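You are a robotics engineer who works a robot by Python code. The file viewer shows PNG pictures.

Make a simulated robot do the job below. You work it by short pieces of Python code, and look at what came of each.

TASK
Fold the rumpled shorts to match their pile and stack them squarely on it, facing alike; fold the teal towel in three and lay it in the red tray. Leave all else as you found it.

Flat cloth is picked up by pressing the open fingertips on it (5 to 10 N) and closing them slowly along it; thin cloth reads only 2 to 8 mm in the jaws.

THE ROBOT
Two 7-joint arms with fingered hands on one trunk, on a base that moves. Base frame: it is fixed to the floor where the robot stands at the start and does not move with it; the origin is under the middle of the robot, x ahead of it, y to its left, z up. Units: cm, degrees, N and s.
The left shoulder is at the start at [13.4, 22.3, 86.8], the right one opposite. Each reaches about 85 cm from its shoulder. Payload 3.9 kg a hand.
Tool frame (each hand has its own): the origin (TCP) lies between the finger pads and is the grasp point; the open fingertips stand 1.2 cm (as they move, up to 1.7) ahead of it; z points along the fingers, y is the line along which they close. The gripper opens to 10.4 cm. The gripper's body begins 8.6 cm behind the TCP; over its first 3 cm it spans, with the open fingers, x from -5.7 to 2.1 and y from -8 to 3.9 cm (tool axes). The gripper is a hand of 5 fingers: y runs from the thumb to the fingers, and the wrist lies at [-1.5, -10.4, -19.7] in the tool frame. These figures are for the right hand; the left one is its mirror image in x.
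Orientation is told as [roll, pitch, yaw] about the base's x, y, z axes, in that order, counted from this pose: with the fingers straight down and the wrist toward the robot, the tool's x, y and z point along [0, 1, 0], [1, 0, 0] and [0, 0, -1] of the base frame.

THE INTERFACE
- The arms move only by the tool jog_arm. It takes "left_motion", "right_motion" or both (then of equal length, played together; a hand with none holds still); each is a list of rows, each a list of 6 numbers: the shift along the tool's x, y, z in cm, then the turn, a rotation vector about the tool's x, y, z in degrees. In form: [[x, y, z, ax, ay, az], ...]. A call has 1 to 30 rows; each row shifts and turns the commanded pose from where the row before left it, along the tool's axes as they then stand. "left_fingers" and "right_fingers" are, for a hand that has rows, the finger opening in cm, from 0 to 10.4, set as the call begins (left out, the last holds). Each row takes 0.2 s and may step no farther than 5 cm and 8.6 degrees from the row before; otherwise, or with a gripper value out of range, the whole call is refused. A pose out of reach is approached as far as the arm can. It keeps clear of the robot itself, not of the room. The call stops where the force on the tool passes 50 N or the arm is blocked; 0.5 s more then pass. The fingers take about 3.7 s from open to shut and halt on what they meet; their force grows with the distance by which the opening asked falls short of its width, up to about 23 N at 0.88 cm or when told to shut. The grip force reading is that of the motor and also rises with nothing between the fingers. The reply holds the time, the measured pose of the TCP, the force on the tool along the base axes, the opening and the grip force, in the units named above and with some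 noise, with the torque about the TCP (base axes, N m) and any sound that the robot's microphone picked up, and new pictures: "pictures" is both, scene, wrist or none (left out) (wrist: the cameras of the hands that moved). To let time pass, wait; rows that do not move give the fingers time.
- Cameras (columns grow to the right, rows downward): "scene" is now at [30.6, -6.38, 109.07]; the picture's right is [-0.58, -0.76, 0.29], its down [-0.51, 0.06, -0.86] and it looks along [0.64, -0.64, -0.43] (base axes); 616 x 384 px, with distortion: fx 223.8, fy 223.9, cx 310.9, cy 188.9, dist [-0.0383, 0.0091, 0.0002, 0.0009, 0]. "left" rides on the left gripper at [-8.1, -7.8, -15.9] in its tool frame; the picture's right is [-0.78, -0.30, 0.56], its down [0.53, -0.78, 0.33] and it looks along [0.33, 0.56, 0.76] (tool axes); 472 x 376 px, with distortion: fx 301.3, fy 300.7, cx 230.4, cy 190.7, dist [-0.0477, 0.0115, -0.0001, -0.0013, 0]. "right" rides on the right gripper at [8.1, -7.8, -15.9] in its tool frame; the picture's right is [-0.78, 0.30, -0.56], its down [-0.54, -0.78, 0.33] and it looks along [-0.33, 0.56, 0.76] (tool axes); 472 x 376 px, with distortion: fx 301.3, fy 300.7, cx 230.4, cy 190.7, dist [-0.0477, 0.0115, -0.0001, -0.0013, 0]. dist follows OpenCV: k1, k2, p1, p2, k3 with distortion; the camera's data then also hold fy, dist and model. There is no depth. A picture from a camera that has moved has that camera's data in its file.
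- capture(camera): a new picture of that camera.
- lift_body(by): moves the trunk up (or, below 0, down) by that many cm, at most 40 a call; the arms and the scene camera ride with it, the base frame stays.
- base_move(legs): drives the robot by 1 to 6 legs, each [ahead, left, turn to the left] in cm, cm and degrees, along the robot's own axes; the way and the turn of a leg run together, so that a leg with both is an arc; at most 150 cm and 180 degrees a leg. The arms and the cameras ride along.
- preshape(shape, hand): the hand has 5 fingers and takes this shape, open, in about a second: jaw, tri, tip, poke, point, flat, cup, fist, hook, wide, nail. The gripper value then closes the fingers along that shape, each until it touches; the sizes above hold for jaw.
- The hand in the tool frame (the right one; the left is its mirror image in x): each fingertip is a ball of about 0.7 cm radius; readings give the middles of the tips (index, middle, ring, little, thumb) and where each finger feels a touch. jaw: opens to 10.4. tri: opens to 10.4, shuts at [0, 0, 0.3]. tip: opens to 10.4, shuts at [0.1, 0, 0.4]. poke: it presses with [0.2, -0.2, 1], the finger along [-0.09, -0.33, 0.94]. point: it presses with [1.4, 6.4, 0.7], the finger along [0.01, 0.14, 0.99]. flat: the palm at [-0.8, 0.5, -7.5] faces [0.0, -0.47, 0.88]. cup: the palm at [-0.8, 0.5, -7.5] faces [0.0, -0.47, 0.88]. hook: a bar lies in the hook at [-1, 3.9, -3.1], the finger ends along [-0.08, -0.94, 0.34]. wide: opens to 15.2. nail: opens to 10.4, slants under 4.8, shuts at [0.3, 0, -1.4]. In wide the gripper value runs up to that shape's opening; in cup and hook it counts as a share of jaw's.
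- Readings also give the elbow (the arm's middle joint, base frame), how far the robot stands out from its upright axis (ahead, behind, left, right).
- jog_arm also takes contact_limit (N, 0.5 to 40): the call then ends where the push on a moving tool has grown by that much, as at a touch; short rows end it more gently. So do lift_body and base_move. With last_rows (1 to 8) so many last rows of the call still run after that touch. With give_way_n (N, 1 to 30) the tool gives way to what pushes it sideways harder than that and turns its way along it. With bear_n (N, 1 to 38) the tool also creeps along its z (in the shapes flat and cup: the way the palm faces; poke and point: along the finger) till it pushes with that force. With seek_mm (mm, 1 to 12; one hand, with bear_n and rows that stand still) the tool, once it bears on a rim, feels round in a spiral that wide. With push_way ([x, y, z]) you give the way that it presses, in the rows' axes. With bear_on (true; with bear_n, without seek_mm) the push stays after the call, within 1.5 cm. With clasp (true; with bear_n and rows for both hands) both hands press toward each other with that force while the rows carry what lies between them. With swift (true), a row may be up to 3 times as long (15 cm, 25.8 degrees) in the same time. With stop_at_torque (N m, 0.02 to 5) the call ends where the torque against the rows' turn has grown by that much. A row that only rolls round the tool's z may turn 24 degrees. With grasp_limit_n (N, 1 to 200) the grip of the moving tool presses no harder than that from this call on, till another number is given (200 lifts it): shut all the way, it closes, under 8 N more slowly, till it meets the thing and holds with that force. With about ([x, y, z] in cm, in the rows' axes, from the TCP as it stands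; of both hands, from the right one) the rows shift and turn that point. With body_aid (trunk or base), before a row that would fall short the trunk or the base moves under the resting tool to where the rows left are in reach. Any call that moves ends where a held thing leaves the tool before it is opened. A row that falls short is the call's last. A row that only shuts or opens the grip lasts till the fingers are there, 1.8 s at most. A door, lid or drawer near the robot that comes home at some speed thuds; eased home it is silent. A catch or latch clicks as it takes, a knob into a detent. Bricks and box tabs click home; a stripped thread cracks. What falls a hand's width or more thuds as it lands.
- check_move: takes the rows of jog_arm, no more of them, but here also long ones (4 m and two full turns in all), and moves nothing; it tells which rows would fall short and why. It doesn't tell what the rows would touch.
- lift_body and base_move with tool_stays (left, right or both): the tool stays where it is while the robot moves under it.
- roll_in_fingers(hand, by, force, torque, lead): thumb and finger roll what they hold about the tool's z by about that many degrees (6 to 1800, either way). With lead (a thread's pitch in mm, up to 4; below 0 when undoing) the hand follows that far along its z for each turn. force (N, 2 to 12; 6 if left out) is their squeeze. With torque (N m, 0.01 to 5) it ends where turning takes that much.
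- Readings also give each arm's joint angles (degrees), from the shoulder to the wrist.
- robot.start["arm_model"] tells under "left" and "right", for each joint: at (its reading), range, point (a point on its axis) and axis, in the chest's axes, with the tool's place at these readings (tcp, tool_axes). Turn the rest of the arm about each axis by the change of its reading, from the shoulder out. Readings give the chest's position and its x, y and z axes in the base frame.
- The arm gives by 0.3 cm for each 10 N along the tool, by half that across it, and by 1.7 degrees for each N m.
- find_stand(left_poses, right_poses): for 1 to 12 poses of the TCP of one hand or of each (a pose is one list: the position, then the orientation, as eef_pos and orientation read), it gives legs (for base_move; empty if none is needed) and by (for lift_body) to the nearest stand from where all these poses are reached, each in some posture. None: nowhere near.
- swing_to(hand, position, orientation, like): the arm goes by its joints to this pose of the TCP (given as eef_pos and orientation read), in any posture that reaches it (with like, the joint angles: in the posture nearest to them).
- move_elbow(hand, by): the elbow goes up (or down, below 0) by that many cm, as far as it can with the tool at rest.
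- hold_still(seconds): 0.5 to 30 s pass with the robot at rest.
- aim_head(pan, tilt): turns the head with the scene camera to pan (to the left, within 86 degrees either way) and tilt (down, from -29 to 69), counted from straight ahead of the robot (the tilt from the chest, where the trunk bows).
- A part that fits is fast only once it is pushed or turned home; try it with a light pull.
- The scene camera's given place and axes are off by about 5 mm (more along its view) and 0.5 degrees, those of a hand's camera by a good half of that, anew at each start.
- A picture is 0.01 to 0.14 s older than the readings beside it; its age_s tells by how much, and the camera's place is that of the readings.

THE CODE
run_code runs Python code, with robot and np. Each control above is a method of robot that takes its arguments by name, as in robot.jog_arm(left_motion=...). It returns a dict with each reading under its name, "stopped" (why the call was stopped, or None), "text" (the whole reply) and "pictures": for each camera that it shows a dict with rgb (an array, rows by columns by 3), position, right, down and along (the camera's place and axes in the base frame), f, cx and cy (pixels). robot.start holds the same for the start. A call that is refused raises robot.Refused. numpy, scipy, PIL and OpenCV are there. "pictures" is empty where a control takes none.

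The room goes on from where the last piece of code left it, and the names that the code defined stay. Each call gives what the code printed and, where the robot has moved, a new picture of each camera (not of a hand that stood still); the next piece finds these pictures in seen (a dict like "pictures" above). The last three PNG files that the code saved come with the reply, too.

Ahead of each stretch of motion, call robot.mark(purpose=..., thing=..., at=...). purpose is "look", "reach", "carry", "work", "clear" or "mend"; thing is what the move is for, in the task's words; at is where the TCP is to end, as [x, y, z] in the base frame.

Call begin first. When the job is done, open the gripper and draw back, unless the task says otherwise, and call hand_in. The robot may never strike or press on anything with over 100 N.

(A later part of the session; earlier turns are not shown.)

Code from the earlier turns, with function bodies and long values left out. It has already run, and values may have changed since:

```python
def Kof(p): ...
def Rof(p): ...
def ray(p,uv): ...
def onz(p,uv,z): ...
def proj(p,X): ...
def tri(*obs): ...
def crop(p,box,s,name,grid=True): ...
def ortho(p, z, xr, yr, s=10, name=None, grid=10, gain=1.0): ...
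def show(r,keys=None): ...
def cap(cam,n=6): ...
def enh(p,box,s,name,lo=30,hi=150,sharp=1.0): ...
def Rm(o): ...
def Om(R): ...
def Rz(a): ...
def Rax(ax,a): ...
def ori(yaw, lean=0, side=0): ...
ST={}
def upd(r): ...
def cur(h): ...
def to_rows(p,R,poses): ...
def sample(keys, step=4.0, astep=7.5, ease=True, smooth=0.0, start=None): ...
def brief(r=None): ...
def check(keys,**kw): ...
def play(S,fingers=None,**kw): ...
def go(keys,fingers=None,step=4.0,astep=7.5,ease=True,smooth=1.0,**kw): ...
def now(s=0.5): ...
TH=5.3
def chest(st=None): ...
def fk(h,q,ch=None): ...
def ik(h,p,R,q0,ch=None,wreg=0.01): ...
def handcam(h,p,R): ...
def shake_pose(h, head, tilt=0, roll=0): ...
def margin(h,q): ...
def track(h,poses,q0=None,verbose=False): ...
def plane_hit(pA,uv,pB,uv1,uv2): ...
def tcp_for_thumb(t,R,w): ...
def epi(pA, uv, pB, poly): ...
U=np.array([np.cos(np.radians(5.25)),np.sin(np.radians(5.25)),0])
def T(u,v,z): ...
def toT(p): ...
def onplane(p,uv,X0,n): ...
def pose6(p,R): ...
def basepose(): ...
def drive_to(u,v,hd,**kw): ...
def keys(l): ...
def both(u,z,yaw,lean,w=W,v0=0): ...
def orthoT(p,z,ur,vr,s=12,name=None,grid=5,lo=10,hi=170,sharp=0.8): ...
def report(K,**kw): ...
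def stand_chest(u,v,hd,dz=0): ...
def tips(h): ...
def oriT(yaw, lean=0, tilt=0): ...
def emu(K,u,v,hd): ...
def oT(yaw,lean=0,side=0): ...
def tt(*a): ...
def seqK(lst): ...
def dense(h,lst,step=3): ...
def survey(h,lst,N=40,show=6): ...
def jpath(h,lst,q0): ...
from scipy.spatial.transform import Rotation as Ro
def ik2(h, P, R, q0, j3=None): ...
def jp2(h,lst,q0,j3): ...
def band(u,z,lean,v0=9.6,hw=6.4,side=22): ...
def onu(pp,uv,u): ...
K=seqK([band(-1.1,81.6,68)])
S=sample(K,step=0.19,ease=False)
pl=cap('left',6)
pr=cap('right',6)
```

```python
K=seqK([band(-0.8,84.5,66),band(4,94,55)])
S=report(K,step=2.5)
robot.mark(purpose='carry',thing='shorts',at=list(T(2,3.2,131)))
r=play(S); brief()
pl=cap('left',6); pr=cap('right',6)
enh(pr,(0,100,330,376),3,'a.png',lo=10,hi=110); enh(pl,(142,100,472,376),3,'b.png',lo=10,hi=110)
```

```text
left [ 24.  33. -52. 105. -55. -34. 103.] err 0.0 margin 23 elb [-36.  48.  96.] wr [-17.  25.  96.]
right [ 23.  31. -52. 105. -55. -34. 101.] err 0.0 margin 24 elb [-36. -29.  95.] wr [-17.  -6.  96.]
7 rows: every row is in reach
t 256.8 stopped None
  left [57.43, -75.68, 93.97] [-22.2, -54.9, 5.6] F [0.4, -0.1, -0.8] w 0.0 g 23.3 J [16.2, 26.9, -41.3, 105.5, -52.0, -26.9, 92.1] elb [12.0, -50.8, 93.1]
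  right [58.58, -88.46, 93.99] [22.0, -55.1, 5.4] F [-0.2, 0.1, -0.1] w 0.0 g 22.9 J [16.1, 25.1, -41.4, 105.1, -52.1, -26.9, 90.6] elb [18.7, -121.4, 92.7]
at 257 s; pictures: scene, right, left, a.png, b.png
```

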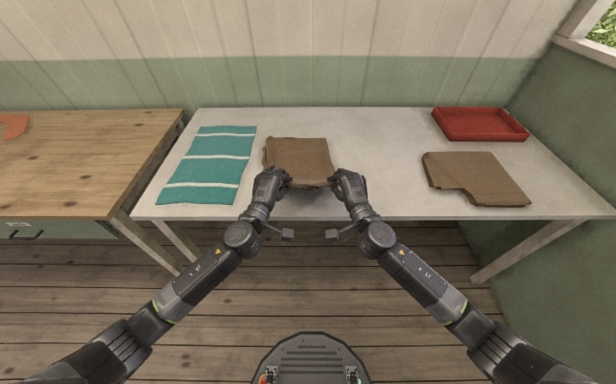

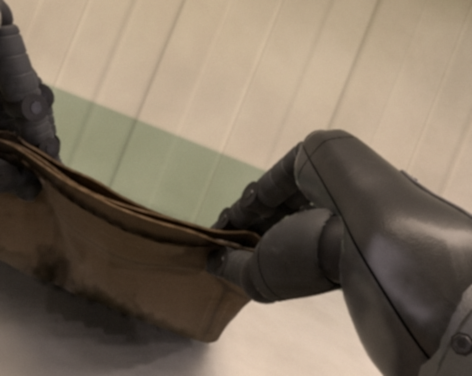

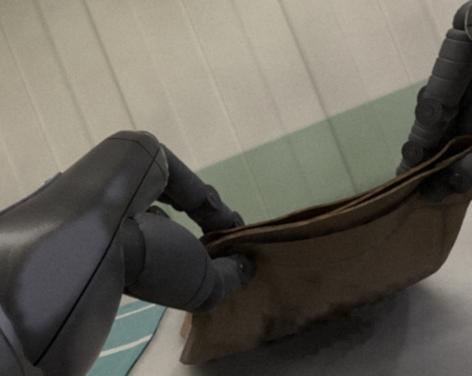

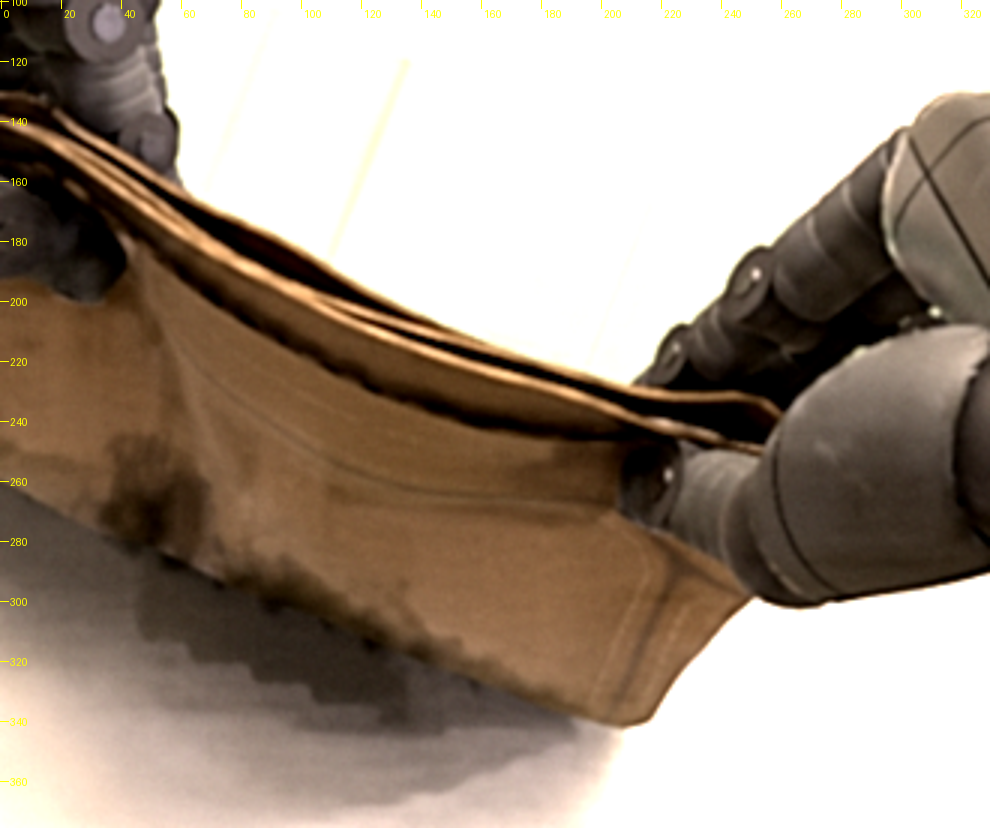

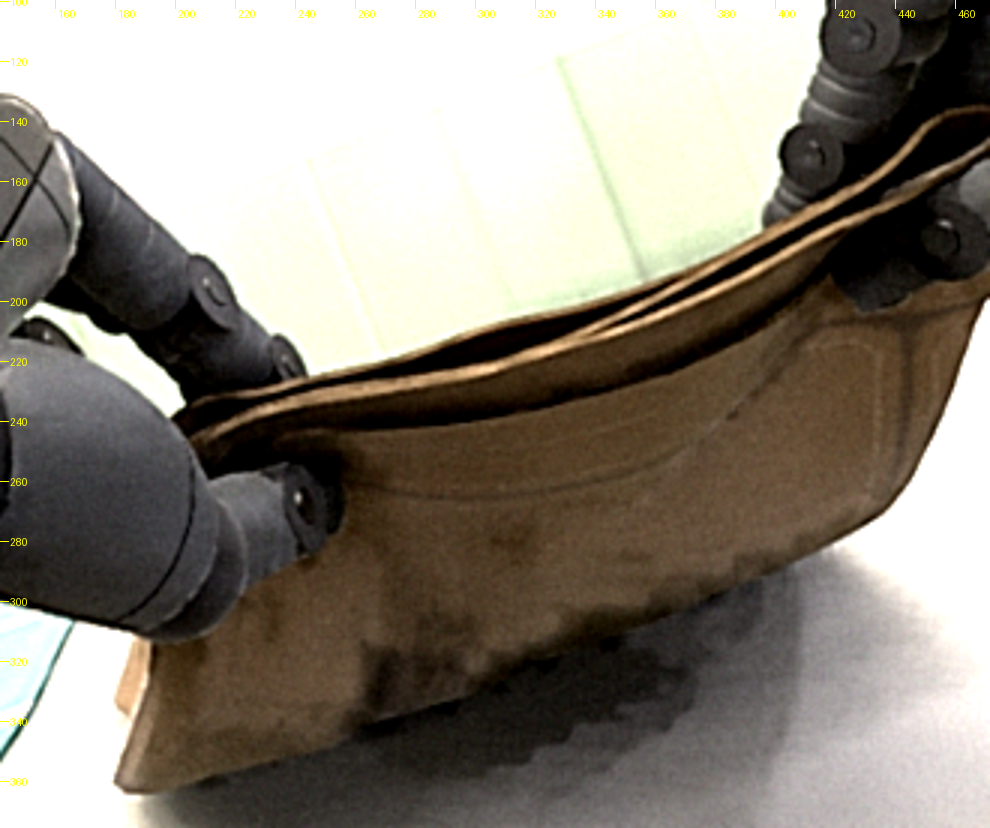

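```python
K=seqK([band(8,112,44),band(6,124,38),band(3,131.5,35)])
S=report(K,step=2.5)
```

```text
left [ 87.  32. -47. 113.  42. -82.  65.] err 0.0 margin 27 elb [-20.  48. 121.] wr [-16.  25. 140.]
right [ 86.  31. -46. 113.  40. -83.  65.] err 0.0 margin 28 elb [-19. -29. 121.] wr [-16.  -6. 140.]
17 rows: every row is in reach
at 257 s; pictures: scene
```

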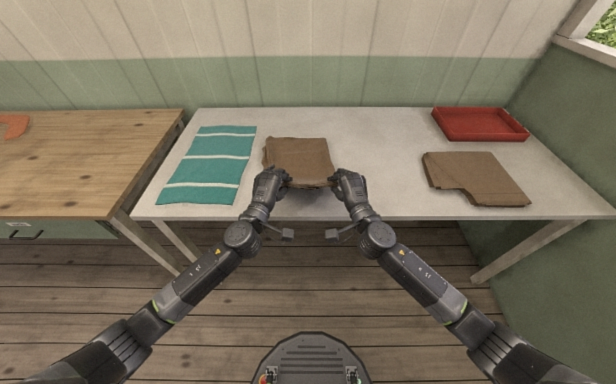

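```python
S=sample(K,step=2.0,smooth=1.0)
r=play(S); brief()
p=cap('scene',6); enh(p,(180,0,440,260),4,'a.png')
```

```text
t 262.0 stopped None
  left [56.31, -75.94, 131.43] [-21.9, -35.2, 5.2] F [0.1, 0.2, -1.7] w 0.0 g 23.0 J [83.7, 29.8, -42.5, 114.1, 39.4, -85.3, 62.1] elb [31.5, -47.5, 119.3]
  right [57.63, -88.47, 131.47] [21.6, -34.7, 5.5] F [-0.1, -0.1, -0.5] w 0.0 g 23.4 J [82.6, 26.2, -40.6, 113.0, 37.3, -87.9, 60.4] elb [39.1, -120.1, 118.7]
at 265 s; pictures: scene, right, left, a.png
```

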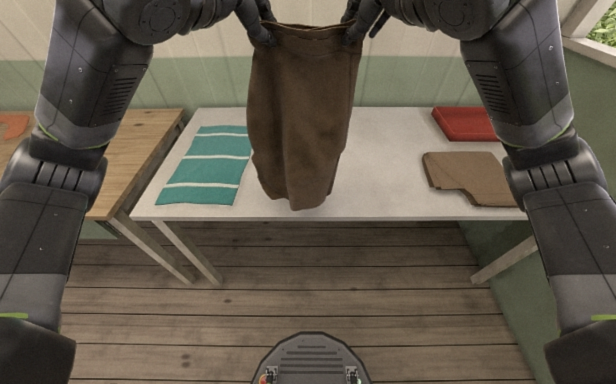

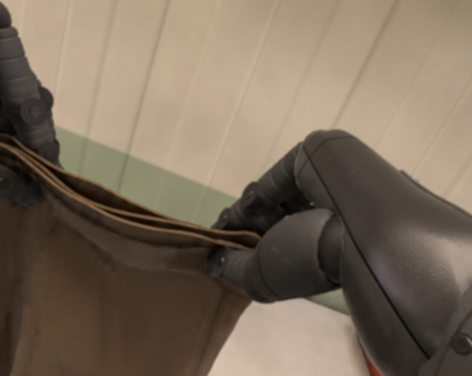

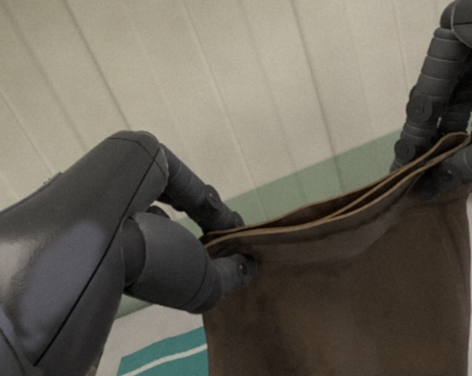

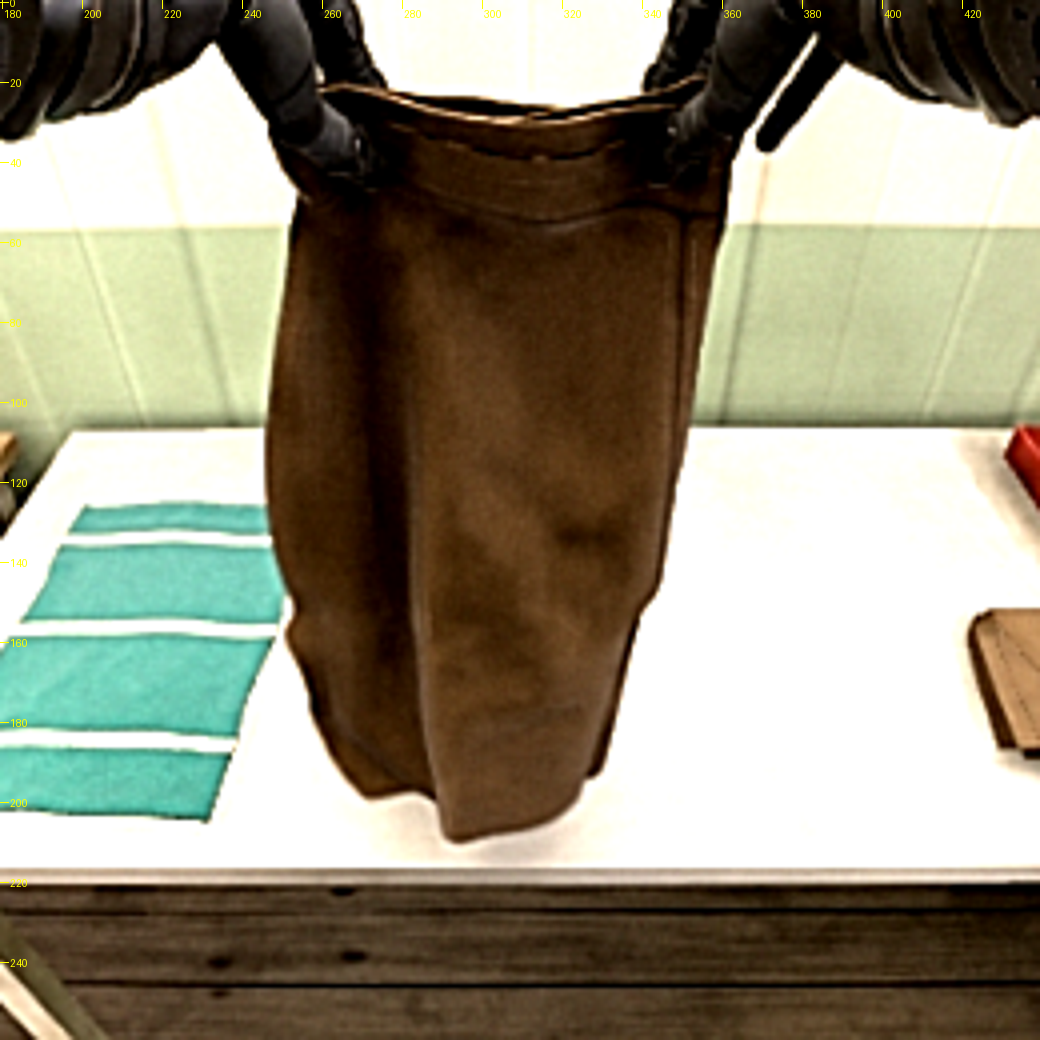

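```python
enh(p,(420,180,616,384),5,'a.png',lo=10,hi=110)
for z in (85,87,89):
    print(z,[np.round(toT(np.ravel(onz(p,uv,z))),1).tolist() for uv in [(270,198),(283,197),(294,209),(312,206),(325,195),(330,191)]])
print(toT(p['position']))
```

```text
85 [[4.1, 22.4, 85.0], [4.5, 18.2, 85.0], [-0.3, 14.3, 85.0], [0.9, 8.7, 85.0], [5.4, 4.4, 85.0], [7.1, 2.6, 85.0]]
87 [[2.5, 21.9, 87.0], [2.9, 17.8, 87.0], [-1.8, 14.1, 87.0], [-0.6, 8.7, 87.0], [3.7, 4.5, 87.0], [5.4, 2.9, 87.0]]
89 [[0.9, 21.4, 89.0], [1.3, 17.5, 89.0], [-3.2, 13.9, 89.0], [-2.1, 8.7, 89.0], [2.1, 4.7, 89.0], [3.7, 3.1, 89.0]]
[-41.46   9.01 141.99]
at 265 s; pictures: a.png
```

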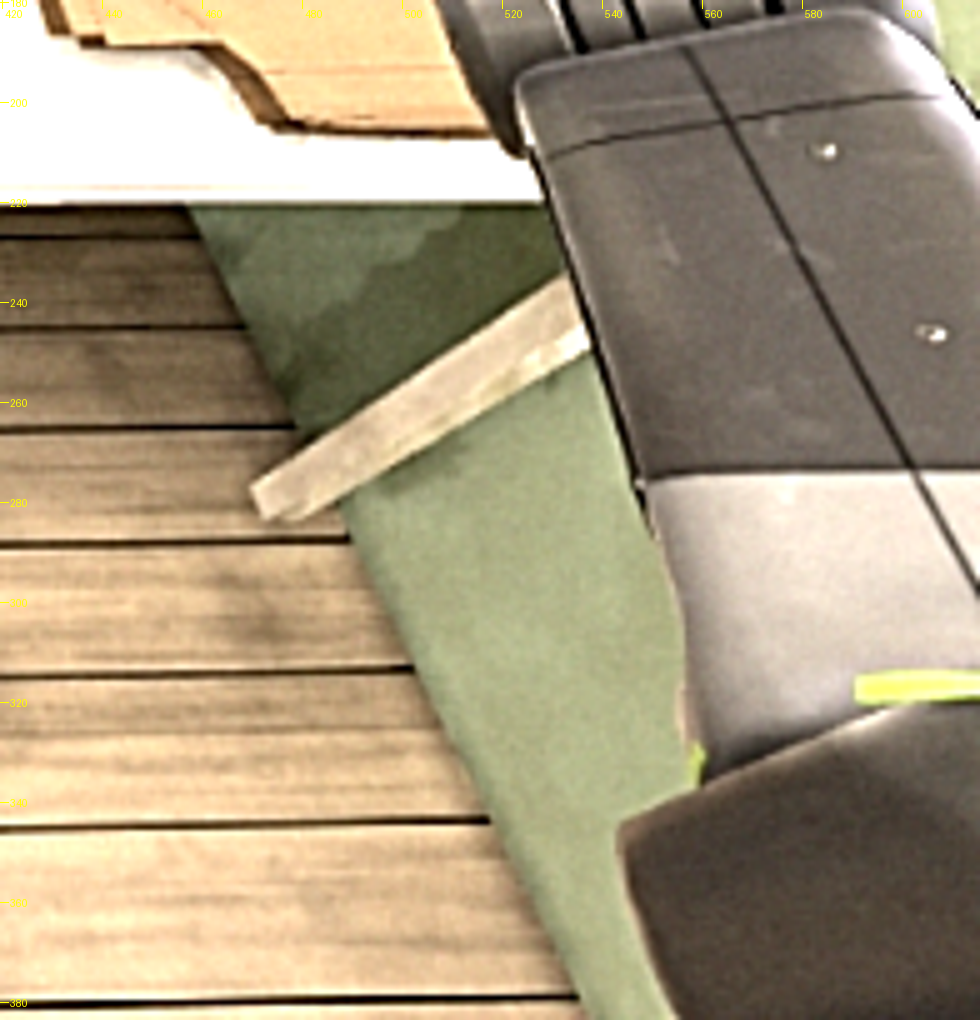

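```python
print([np.round(toT(np.ravel(onz(p,uv,0))),1).tolist() for uv in [(457.5,221),(478,264.5),(489.5,287),(502,313),(517.5,343.5),(535,379),(473,283),(470,277)]])
```

```text
[[49.7, -101.9, 0.0], [15.8, -101.3, 0.0], [1.4, -101.6, 0.0], [-13.2, -101.5, 0.0], [-28.0, -101.8, 0.0], [-42.5, -101.6, 0.0], [4.0, -92.3, 0.0], [7.7, -92.1, 0.0]]
at 265 s; pictures: none, as the robot has not moved
```

```python
VP=9.6-65.8
def bp(u,z,lean,v0=None): return band(u,z,lean,v0=VP if v0 is None else v0)
A=[bp(-7.4,131.5,35,-44.7),bp(-7,119,35,-54.5),bp(2,108,38),bp(14,102,42)]
Ke=emu(seqK(A),-60,-46,TH)
for h in ['left','right']: jp2(h,Ke[h],ST[h+'_joint angles'],-42)
B=[bp(34,102,42),bp(34,113,40),bp(29,108,42),bp(17,100,50),bp(7.5,85.5,58)]
Ke=emu(seqK(B),-40,-46,TH)
for h in ['left','right']: jp2(h,Ke[h],[50,20,-42,70,10,-30,40],-42)
```

```text
left [ 83.  29. -42. 113.  39. -85.  62.] 0.0
    [ 59.   9. -42. 115.   9. -86.  56.] err 0.0 d 37 elb [ 30.  27. 106.]
    [ 48.   6. -42.  95.  -3. -57.  53.] err 0.0 d 46 elb [ 26.  25. 100.]
    [ 56.  -1. -42.  56.  -9. -26.  58.] err 0.0 d 57 elb [ 29.  21. 104.]
right [ 83.  28. -42. 113.  38. -86.  62.] 0.0
    [ 62.  52. -42. 123.  38. -63.  63.] err 0.0 d 34 elb [ 21. -46. 113.]
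    [ 48.  44. -42. 104.  25. -40.  55.] err 0.0 d 42 elb [ 20. -43. 106.]
    [ 54.  27. -42.  67.  35. -18.  30.] err 0.0 d 55 elb [ 26. -35. 105.]
left [ 56.  -1. -42.  56.  -9. -26.  58.] 0.0
    [ 67.   0. -42.  62.   7. -40.  49.] err 0.0 d 56 elb [ 32.  22. 109.]
    [ 54.   4. -42.  77.  -4. -43.  54.] err 0.0 d 52 elb [ 29.  24. 103.]
    [ 27.   6. -42. 100. -30. -39.  61.] err 0.0 d 44 elb [17. 25. 93.]
    [   3.    6.  -42.   91. -103.  -26.  119.] err 0.0 d 47 elb [ 4. 25. 89.]
right [ 54.  27. -42.  67.  35. -18.  30.] 0.0
    [ 64.  29. -42.  72.  41. -33.  31.] err 0.0 d 53 elb [ 28. -36. 110.]
    [ 53.  36. -42.  86.  27. -30.  45.] err 0.0 d 49 elb [ 24. -39. 106.]
    [ 28.  47. -42. 109. -23. -26.  88.] err 0.0 d 40 elb [ 13. -45. 101.]
    [   3.   42.  -42.   99. -103.  -31.  150.] err 0.0 d 44 elb [  4. -42.  96.]
at 265 s; pictures: none, as the robot has not moved
```

```python
robot.mark(purpose='carry',thing='shorts',at=list(T(-8,-59.2,131.5)))
r=drive_to(-60,-45,TH-10); brief()
for h in ['left','right']: print(np.round(toT(cur(h)[0]),1), np.round(toT(np.array(ST[h+'_elbow'])),1))
robot.hold_still(seconds=0.5) if False else None
p=cap('scene',4); enh(p,(180,0,460,260),4,'a.png')
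```

```text
base [-59.76 -43.39] -4.5 None
t 268.5 stopped None
  left [52.13, -138.1, 131.44] [-22.0, -35.2, -4.4] F [0.2, 0.2, -1.4] w 0.0 g 23.3 J [83.7, 29.8, -42.5, 114.0, 39.3, -85.3, 62.1] elb [32.5, -106.1, 119.3]
  right [51.28, -150.66, 131.49] [21.5, -34.7, -4.2] F [-0.5, 0.0, -0.7] w 0.0 g 22.8 J [82.6, 26.2, -40.6, 112.9, 37.3, -87.8, 60.4] elb [27.7, -178.9, 118.7]
[ -6.9 -45.7 131.4] [-23.5 -12.  119.3]
[ -8.9 -58.1 131.5] [-35.  -84.1 118.7]
at 271 s; pictures: scene, right, left, a.png
```

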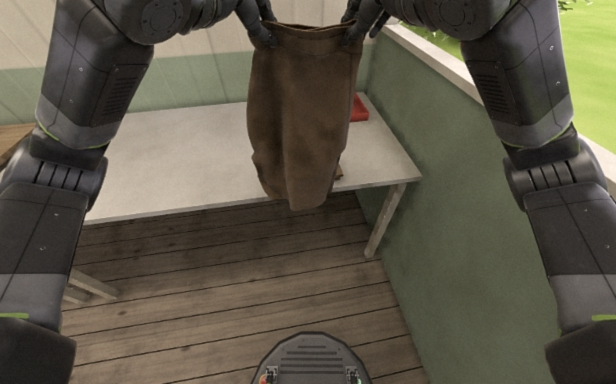

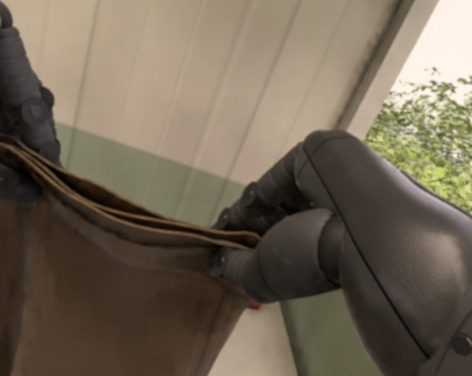

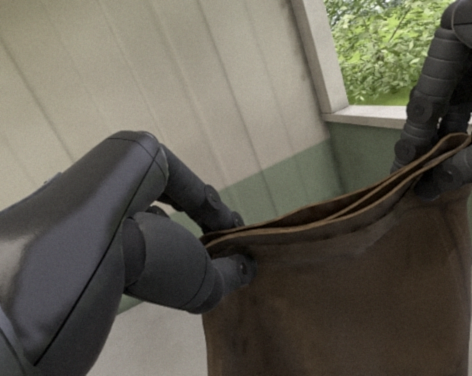

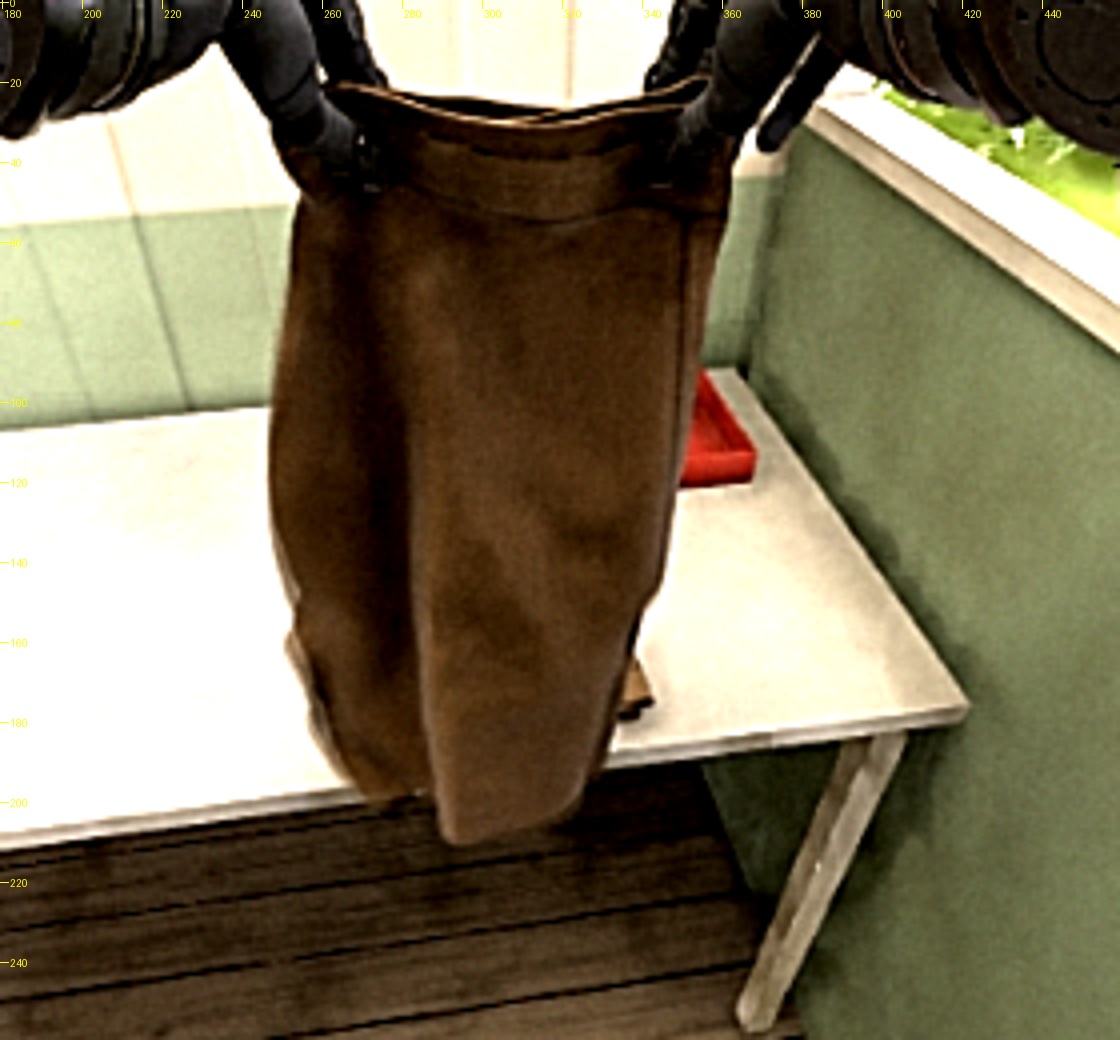

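```python
print(np.round(toT(np.ravel(onz(p,(342.5,174.5),82))),1),np.round(toT(np.ravel(onz(p,(421,175.5),80))),1))
K=seqK([bp(-7,118,35,-55.8),bp(1,107,38),bp(14,101,42)])
S=report(K,step=2.2)
```

```text
[  4.5 -66.8  82. ] [  0.8 -97.7  80. ]
left [ 62.  18. -65.  68. -13. -37.  90.] err 0.0 margin 24 elb [-25. -18. 107.] wr [ -6. -41. 107.]
right [ 69.  19. -71.  51.  44.  -4.  39.] err 0.0 margin 28 elb [-35. -80. 110.] wr [ -6. -71. 107.]
21 rows: every row is in reach
at 273 s; pictures: scene
```

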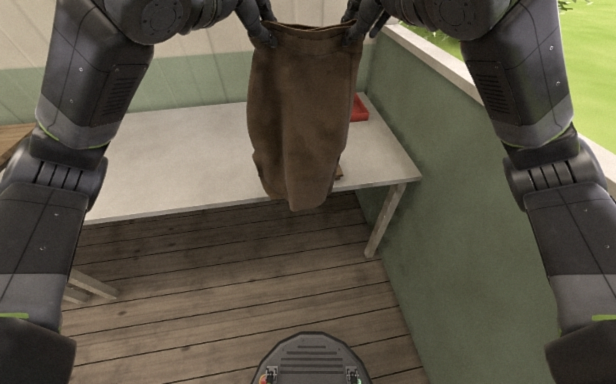

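```python
robot.mark(purpose='work',thing='shorts',at=list(K['right'][-1][0]))
r=play(S); brief()
for h in ['left','right']: print(np.round(toT(cur(h)[0]),1), np.round(toT(np.array(ST[h+'_elbow'])),1))
p=cap('scene',4); enh(p,(220,70,440,260),5,'a.png',lo=15,hi=140)
```

```text
t 278.3 stopped None
  left [73.4, -140.54, 100.92] [-21.8, -42.0, 5.0] F [-0.7, 0.0, -1.3] w 0.0 g 22.8 J [60.8, 17.9, -62.6, 68.3, -12.9, -36.2, 87.7] elb [30.8, -112.7, 106.4]
  right [74.51, -153.14, 100.95] [22.2, -41.8, 5.1] F [-0.6, 0.2, -0.5] w 0.0 g 23.3 J [65.7, 18.6, -62.8, 52.4, 52.5, -7.8, 24.1] elb [27.2, -174.3, 108.9]
[ 14.  -50.  100.9] [-25.8 -18.4 106.4]
[ 14.  -62.7 101. ] [-35.1 -79.4 108.9]
at 279 s; pictures: scene, right, left, a.png
```

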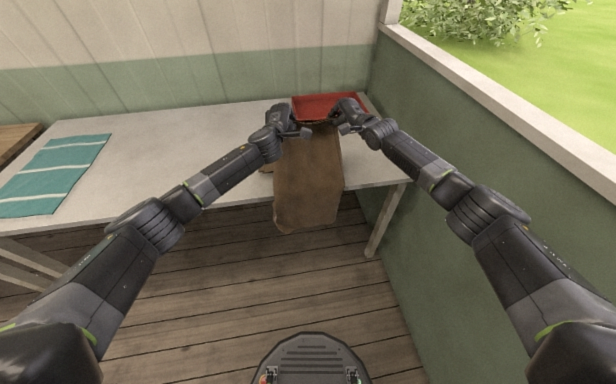

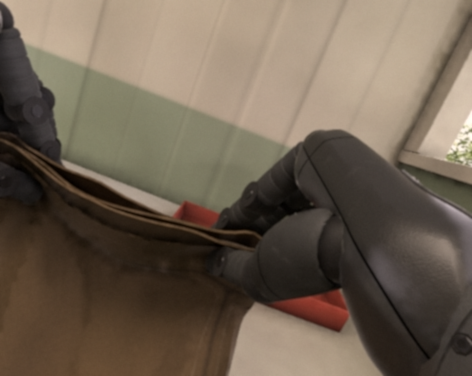

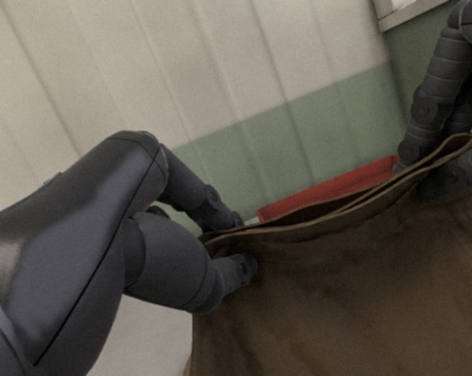

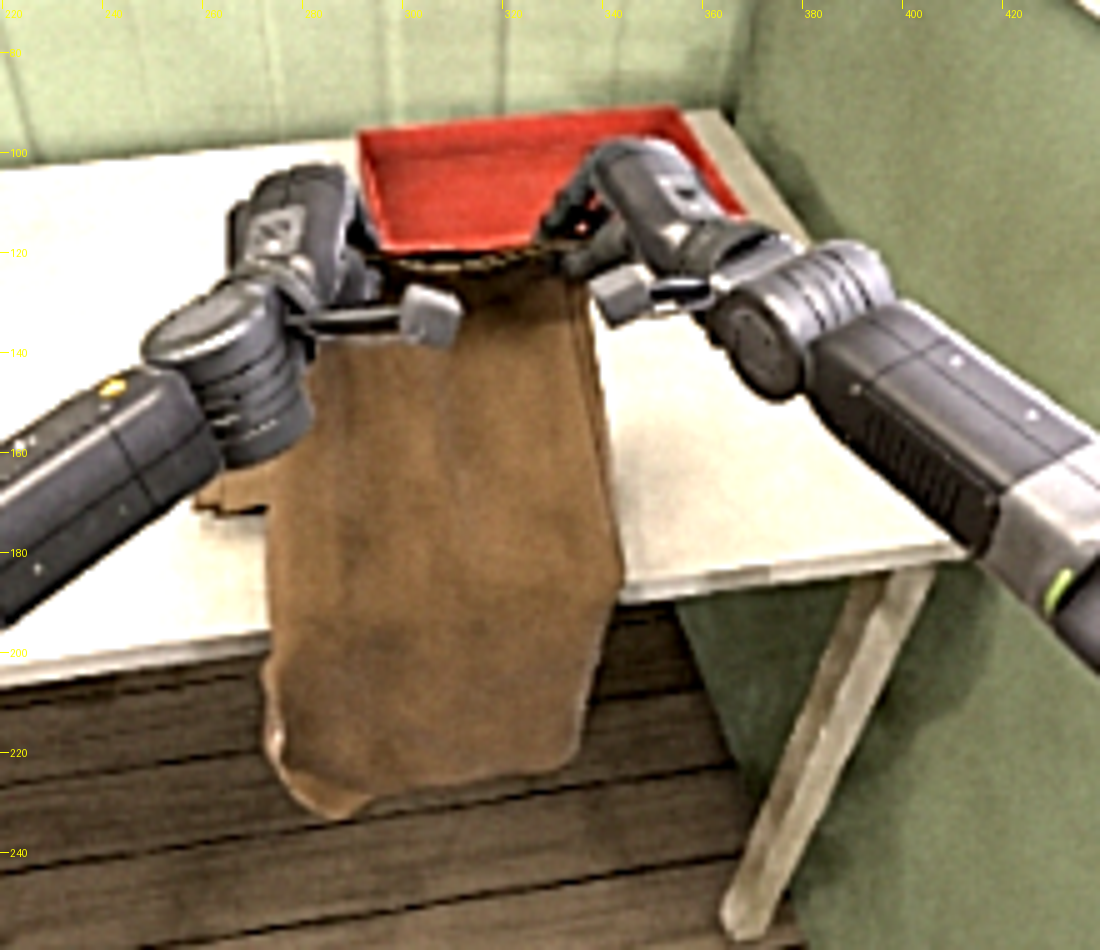

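```python
for uv in [(344,186),(273.3,194)]: print(np.round(toT(np.ravel(onz(p,uv,81))),1), onu(p,uv,-0.5))
for uv in [(335,220),(310,226),(287,233),(273,217)]: print(onu(p,uv,-1.5))
p=cap('scene',10); enh(p,(260,185,350,245),11,'a.png',lo=15,hi=120)
```

```text
[ -0.3 -66.2  81. ] [ -0.5 -66.1  81.3]
[  0.3 -40.5  81. ] [ -0.5 -40.6  81.9]
[ -1.5 -64.2  60.8]
[ -1.5 -53.3  58.9]
[ -1.5 -43.2  55.9]
[ -1.5 -38.8  69.5]
at 279 s; pictures: a.png
```

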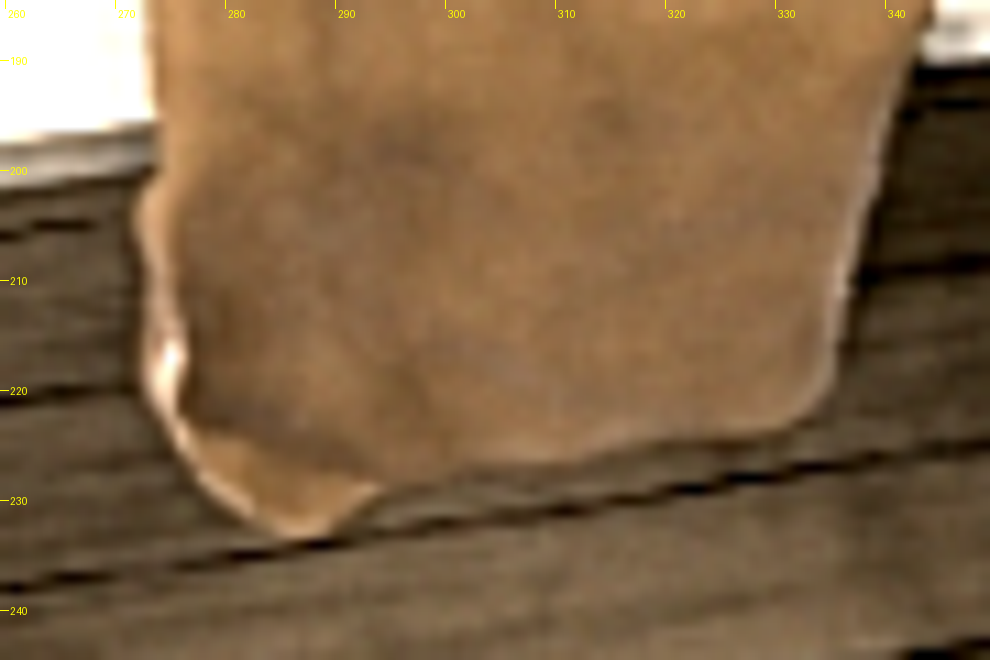

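```python
b0=toT(basepose()[0])
robot.mark(purpose='work',thing='shorts',at=list(T(33,-62.6,101)))
r=drive_to(b0[0]+19,b0[1],basepose()[1]); brief()
for h in ['left','right']: print(np.round(toT(cur(h)[0]),1), np.round(toT(np.array(ST[h+'_elbow'])),1))
p=cap('scene',6); enh(p,(220,70,440,260),5,'a.png',lo=15,hi=140)
orthoT(p,82,(-10,40),(-75,-28),18,'b.png')
```

```text
base [-40.91 -43.75] -4.0 None
t 281.3 stopped None
  left [92.24, -138.55, 100.98] [-21.8, -42.0, 5.1] F [-0.2, 0.1, -0.9] w 0.0 g 23.1 J [60.8, 17.9, -62.6, 68.4, -12.9, -36.3, 87.7] elb [49.6, -110.8, 106.4]
  right [93.39, -151.1, 100.99] [22.0, -42.0, 5.4] F [-0.5, 0.0, -0.1] w 0.0 g 23.2 J [65.6, 18.5, -62.7, 52.4, 52.3, -7.6, 24.0] elb [46.1, -172.4, 108.8]
[ 33.  -49.8 101. ] [ -6.9 -18.2 106.4]
[ 33.  -62.4 101. ] [-16.1 -79.3 108.8]
at 281 s; pictures: scene, right, left, a.png, b.png
```

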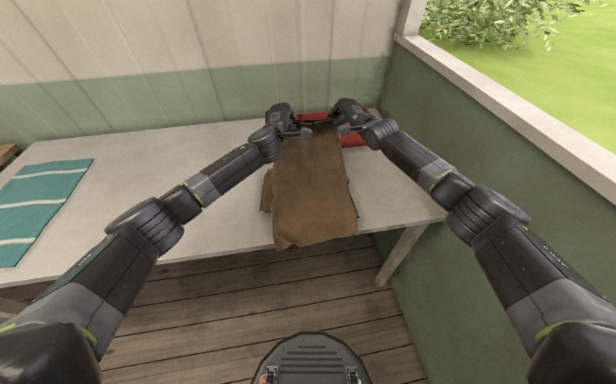

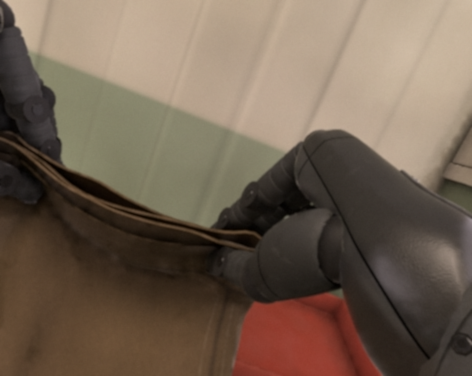

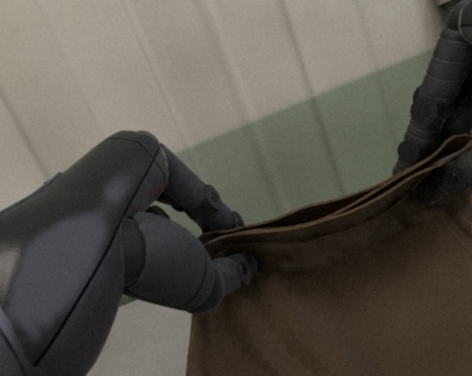

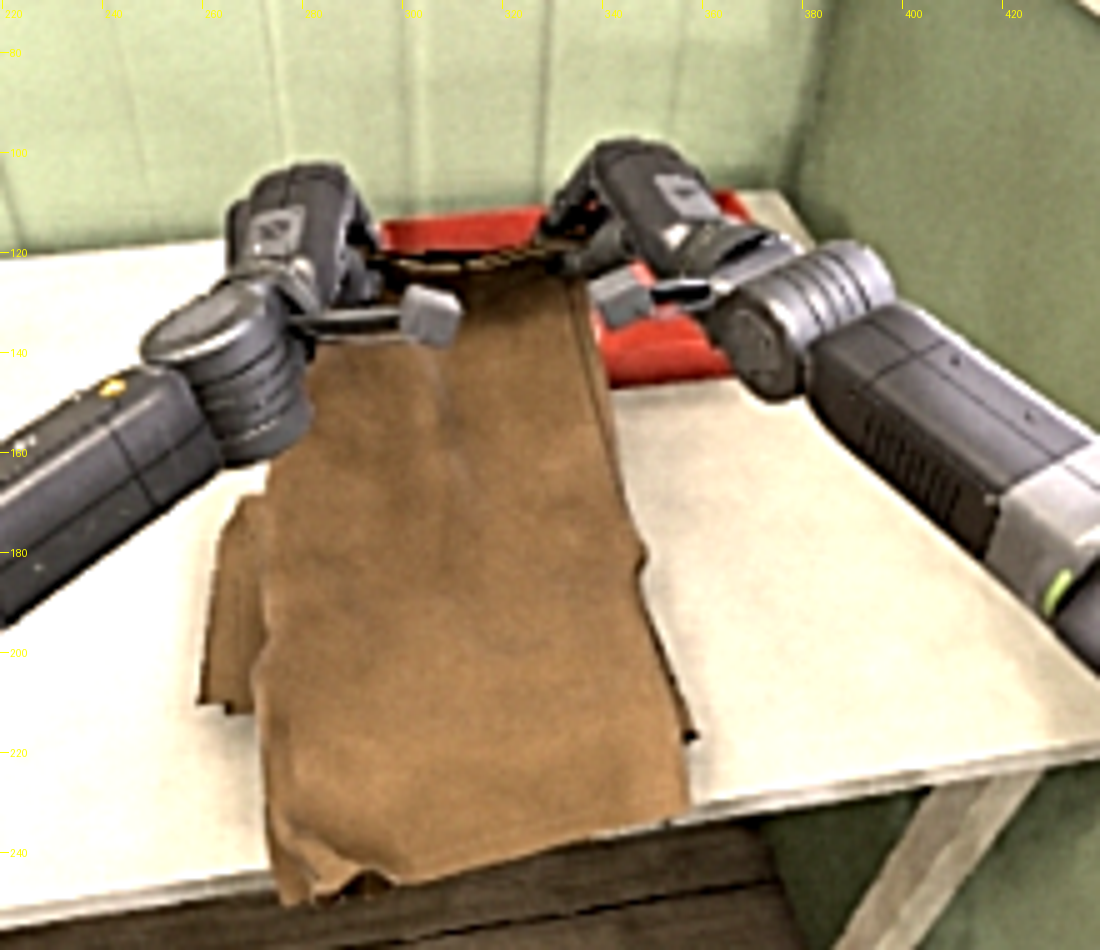

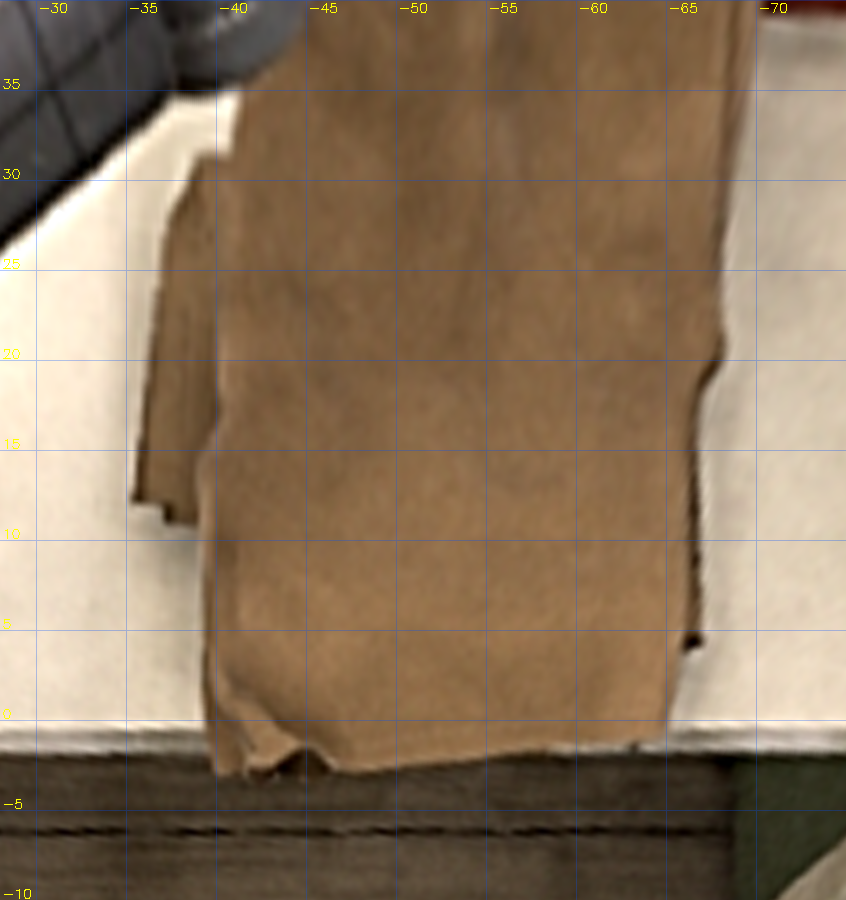

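```python
VP=-55.0
def bp(u,z,lean,v0=None,yaw=0):
    b=band(u,z,lean,v0=VP if v0 is None else v0)
    if yaw:
        c=(b['left'][0]+b['right'][0])/2; M=Rz(yaw)
        b={h:(c+M@(b[h][0]-c),M@b[h][1]) for h in b}
    return b
K=seqK([bp(34.5,109,41,yaw=-2)])
S=report(K,step=1.2)
r=play(S); brief()
p=cap('scene',6)
orthoT(p,82.5,(-10,40),(-75,-28),18,'b.png')
```

```text
left [ 70.  20. -63.  68.   5. -36.  76.] err 0.0 margin 41 elb [ -5. -17. 111.] wr [ 16. -39. 116.]
right [ 71.  16. -57.  54.  45. -19.  30.] err 0.0 margin 39 elb [-14. -78. 112.] wr [ 14. -70. 116.]
9 rows: every row is in reach
t 284.3 stopped None
  left [93.74, -137.24, 109.0] [-21.8, -41.1, 3.4] F [-0.3, 0.0, -1.3] w 0.0 g 23.0 J [71.1, 21.3, -65.1, 69.7, 5.0, -37.2, 77.9] elb [51.5, -109.1, 111.7]
  right [94.63, -150.07, 108.95] [22.2, -41.2, 3.1] F [-0.6, 0.0, -0.3] w 0.0 g 23.3 J [69.9, 15.8, -54.2, 54.9, 43.7, -20.1, 28.8] elb [47.5, -171.1, 111.1]
at 285 s; pictures: scene, right, left, b.png
```

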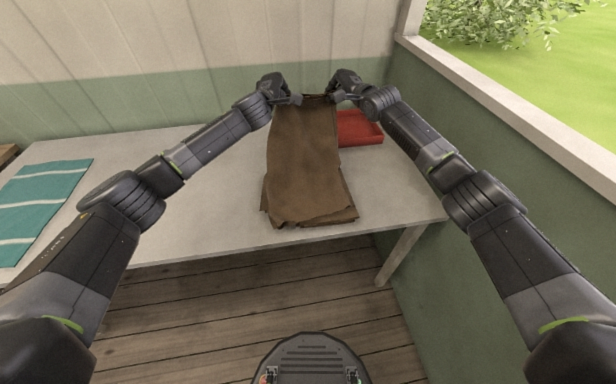

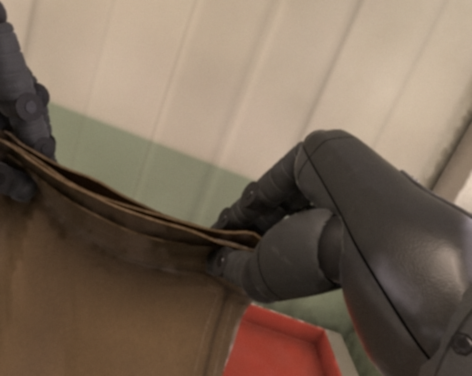

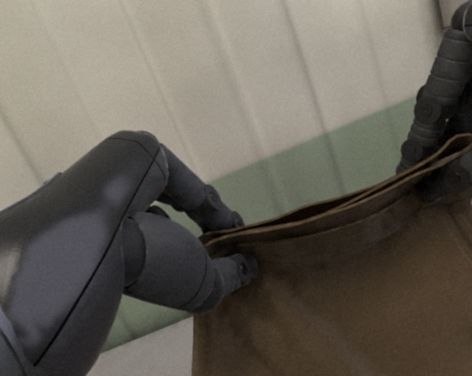

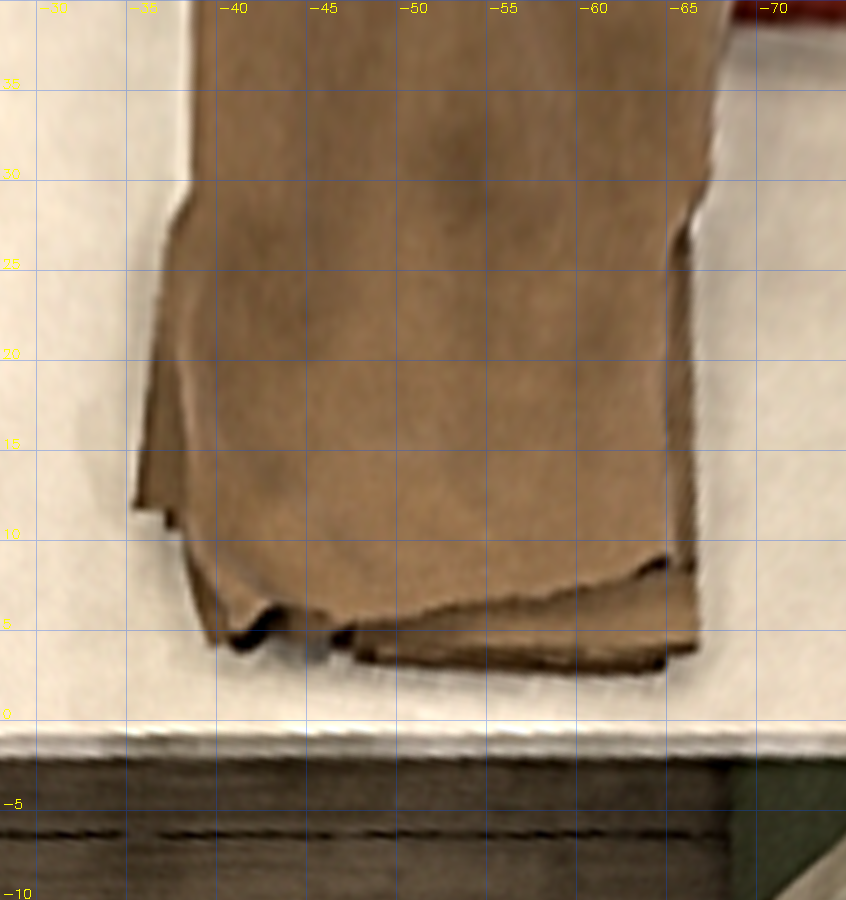

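```python
def bp(u,z,lean,v0=None,yaw=0,roll=0):
    b=band(u,z,lean,v0=VP if v0 is None else v0)
    c=(b['left'][0]+b['right'][0])/2; M=Rz(yaw)@Ro.from_rotvec(np.radians(roll)*U).as_matrix()
    return {h:(c+M@(b[h][0]-c),M@b[h][1]) for h in b}
b=bp(35,112,41,yaw=-3,roll=6); print([np.round(toT(b[h][0]),1) for h in b])
K=seqK([b])
S=report(K,step=0.8)
r=play(S); brief()
p=cap('scene',6)
orthoT(p,82.5,(-10,40),(-75,-28),18,'b.png')
enh(p,(240,130,380,240),7,'a.png',lo=15,hi=130)
```

```text
[array([ 35.3, -48.6, 112.7]), array([ 34.7, -61.4, 111.3])]
left [ 78.  20. -67.  67.  15. -39.  67.] err 0.0 margin 43 elb [ -4. -17. 115.] wr [ 16. -40. 120.]
right [ 71.  15. -53.  54.  46. -20.  32.] err 0.0 margin 38 elb [-14. -78. 112.] wr [ 15. -70. 117.]
7 rows: every row is in reach
t 286.2 stopped None
  left [94.57, -137.14, 112.68] [-14.4, -40.7, -2.7] F [-0.2, -0.3, -1.7] w 0.0 g 23.1 J [78.2, 20.8, -68.4, 67.1, 15.2, -38.7, 68.1] elb [52.5, -109.5, 115.3]
  right [94.98, -149.94, 111.31] [29.8, -40.8, -2.6] F [-0.5, 0.1, 0.1] w 0.0 g 23.2 J [70.6, 15.1, -51.7, 54.4, 45.3, -20.4, 31.1] elb [47.7, -170.8, 111.6]
at 287 s; pictures: scene, right, left, b.png, a.png
```

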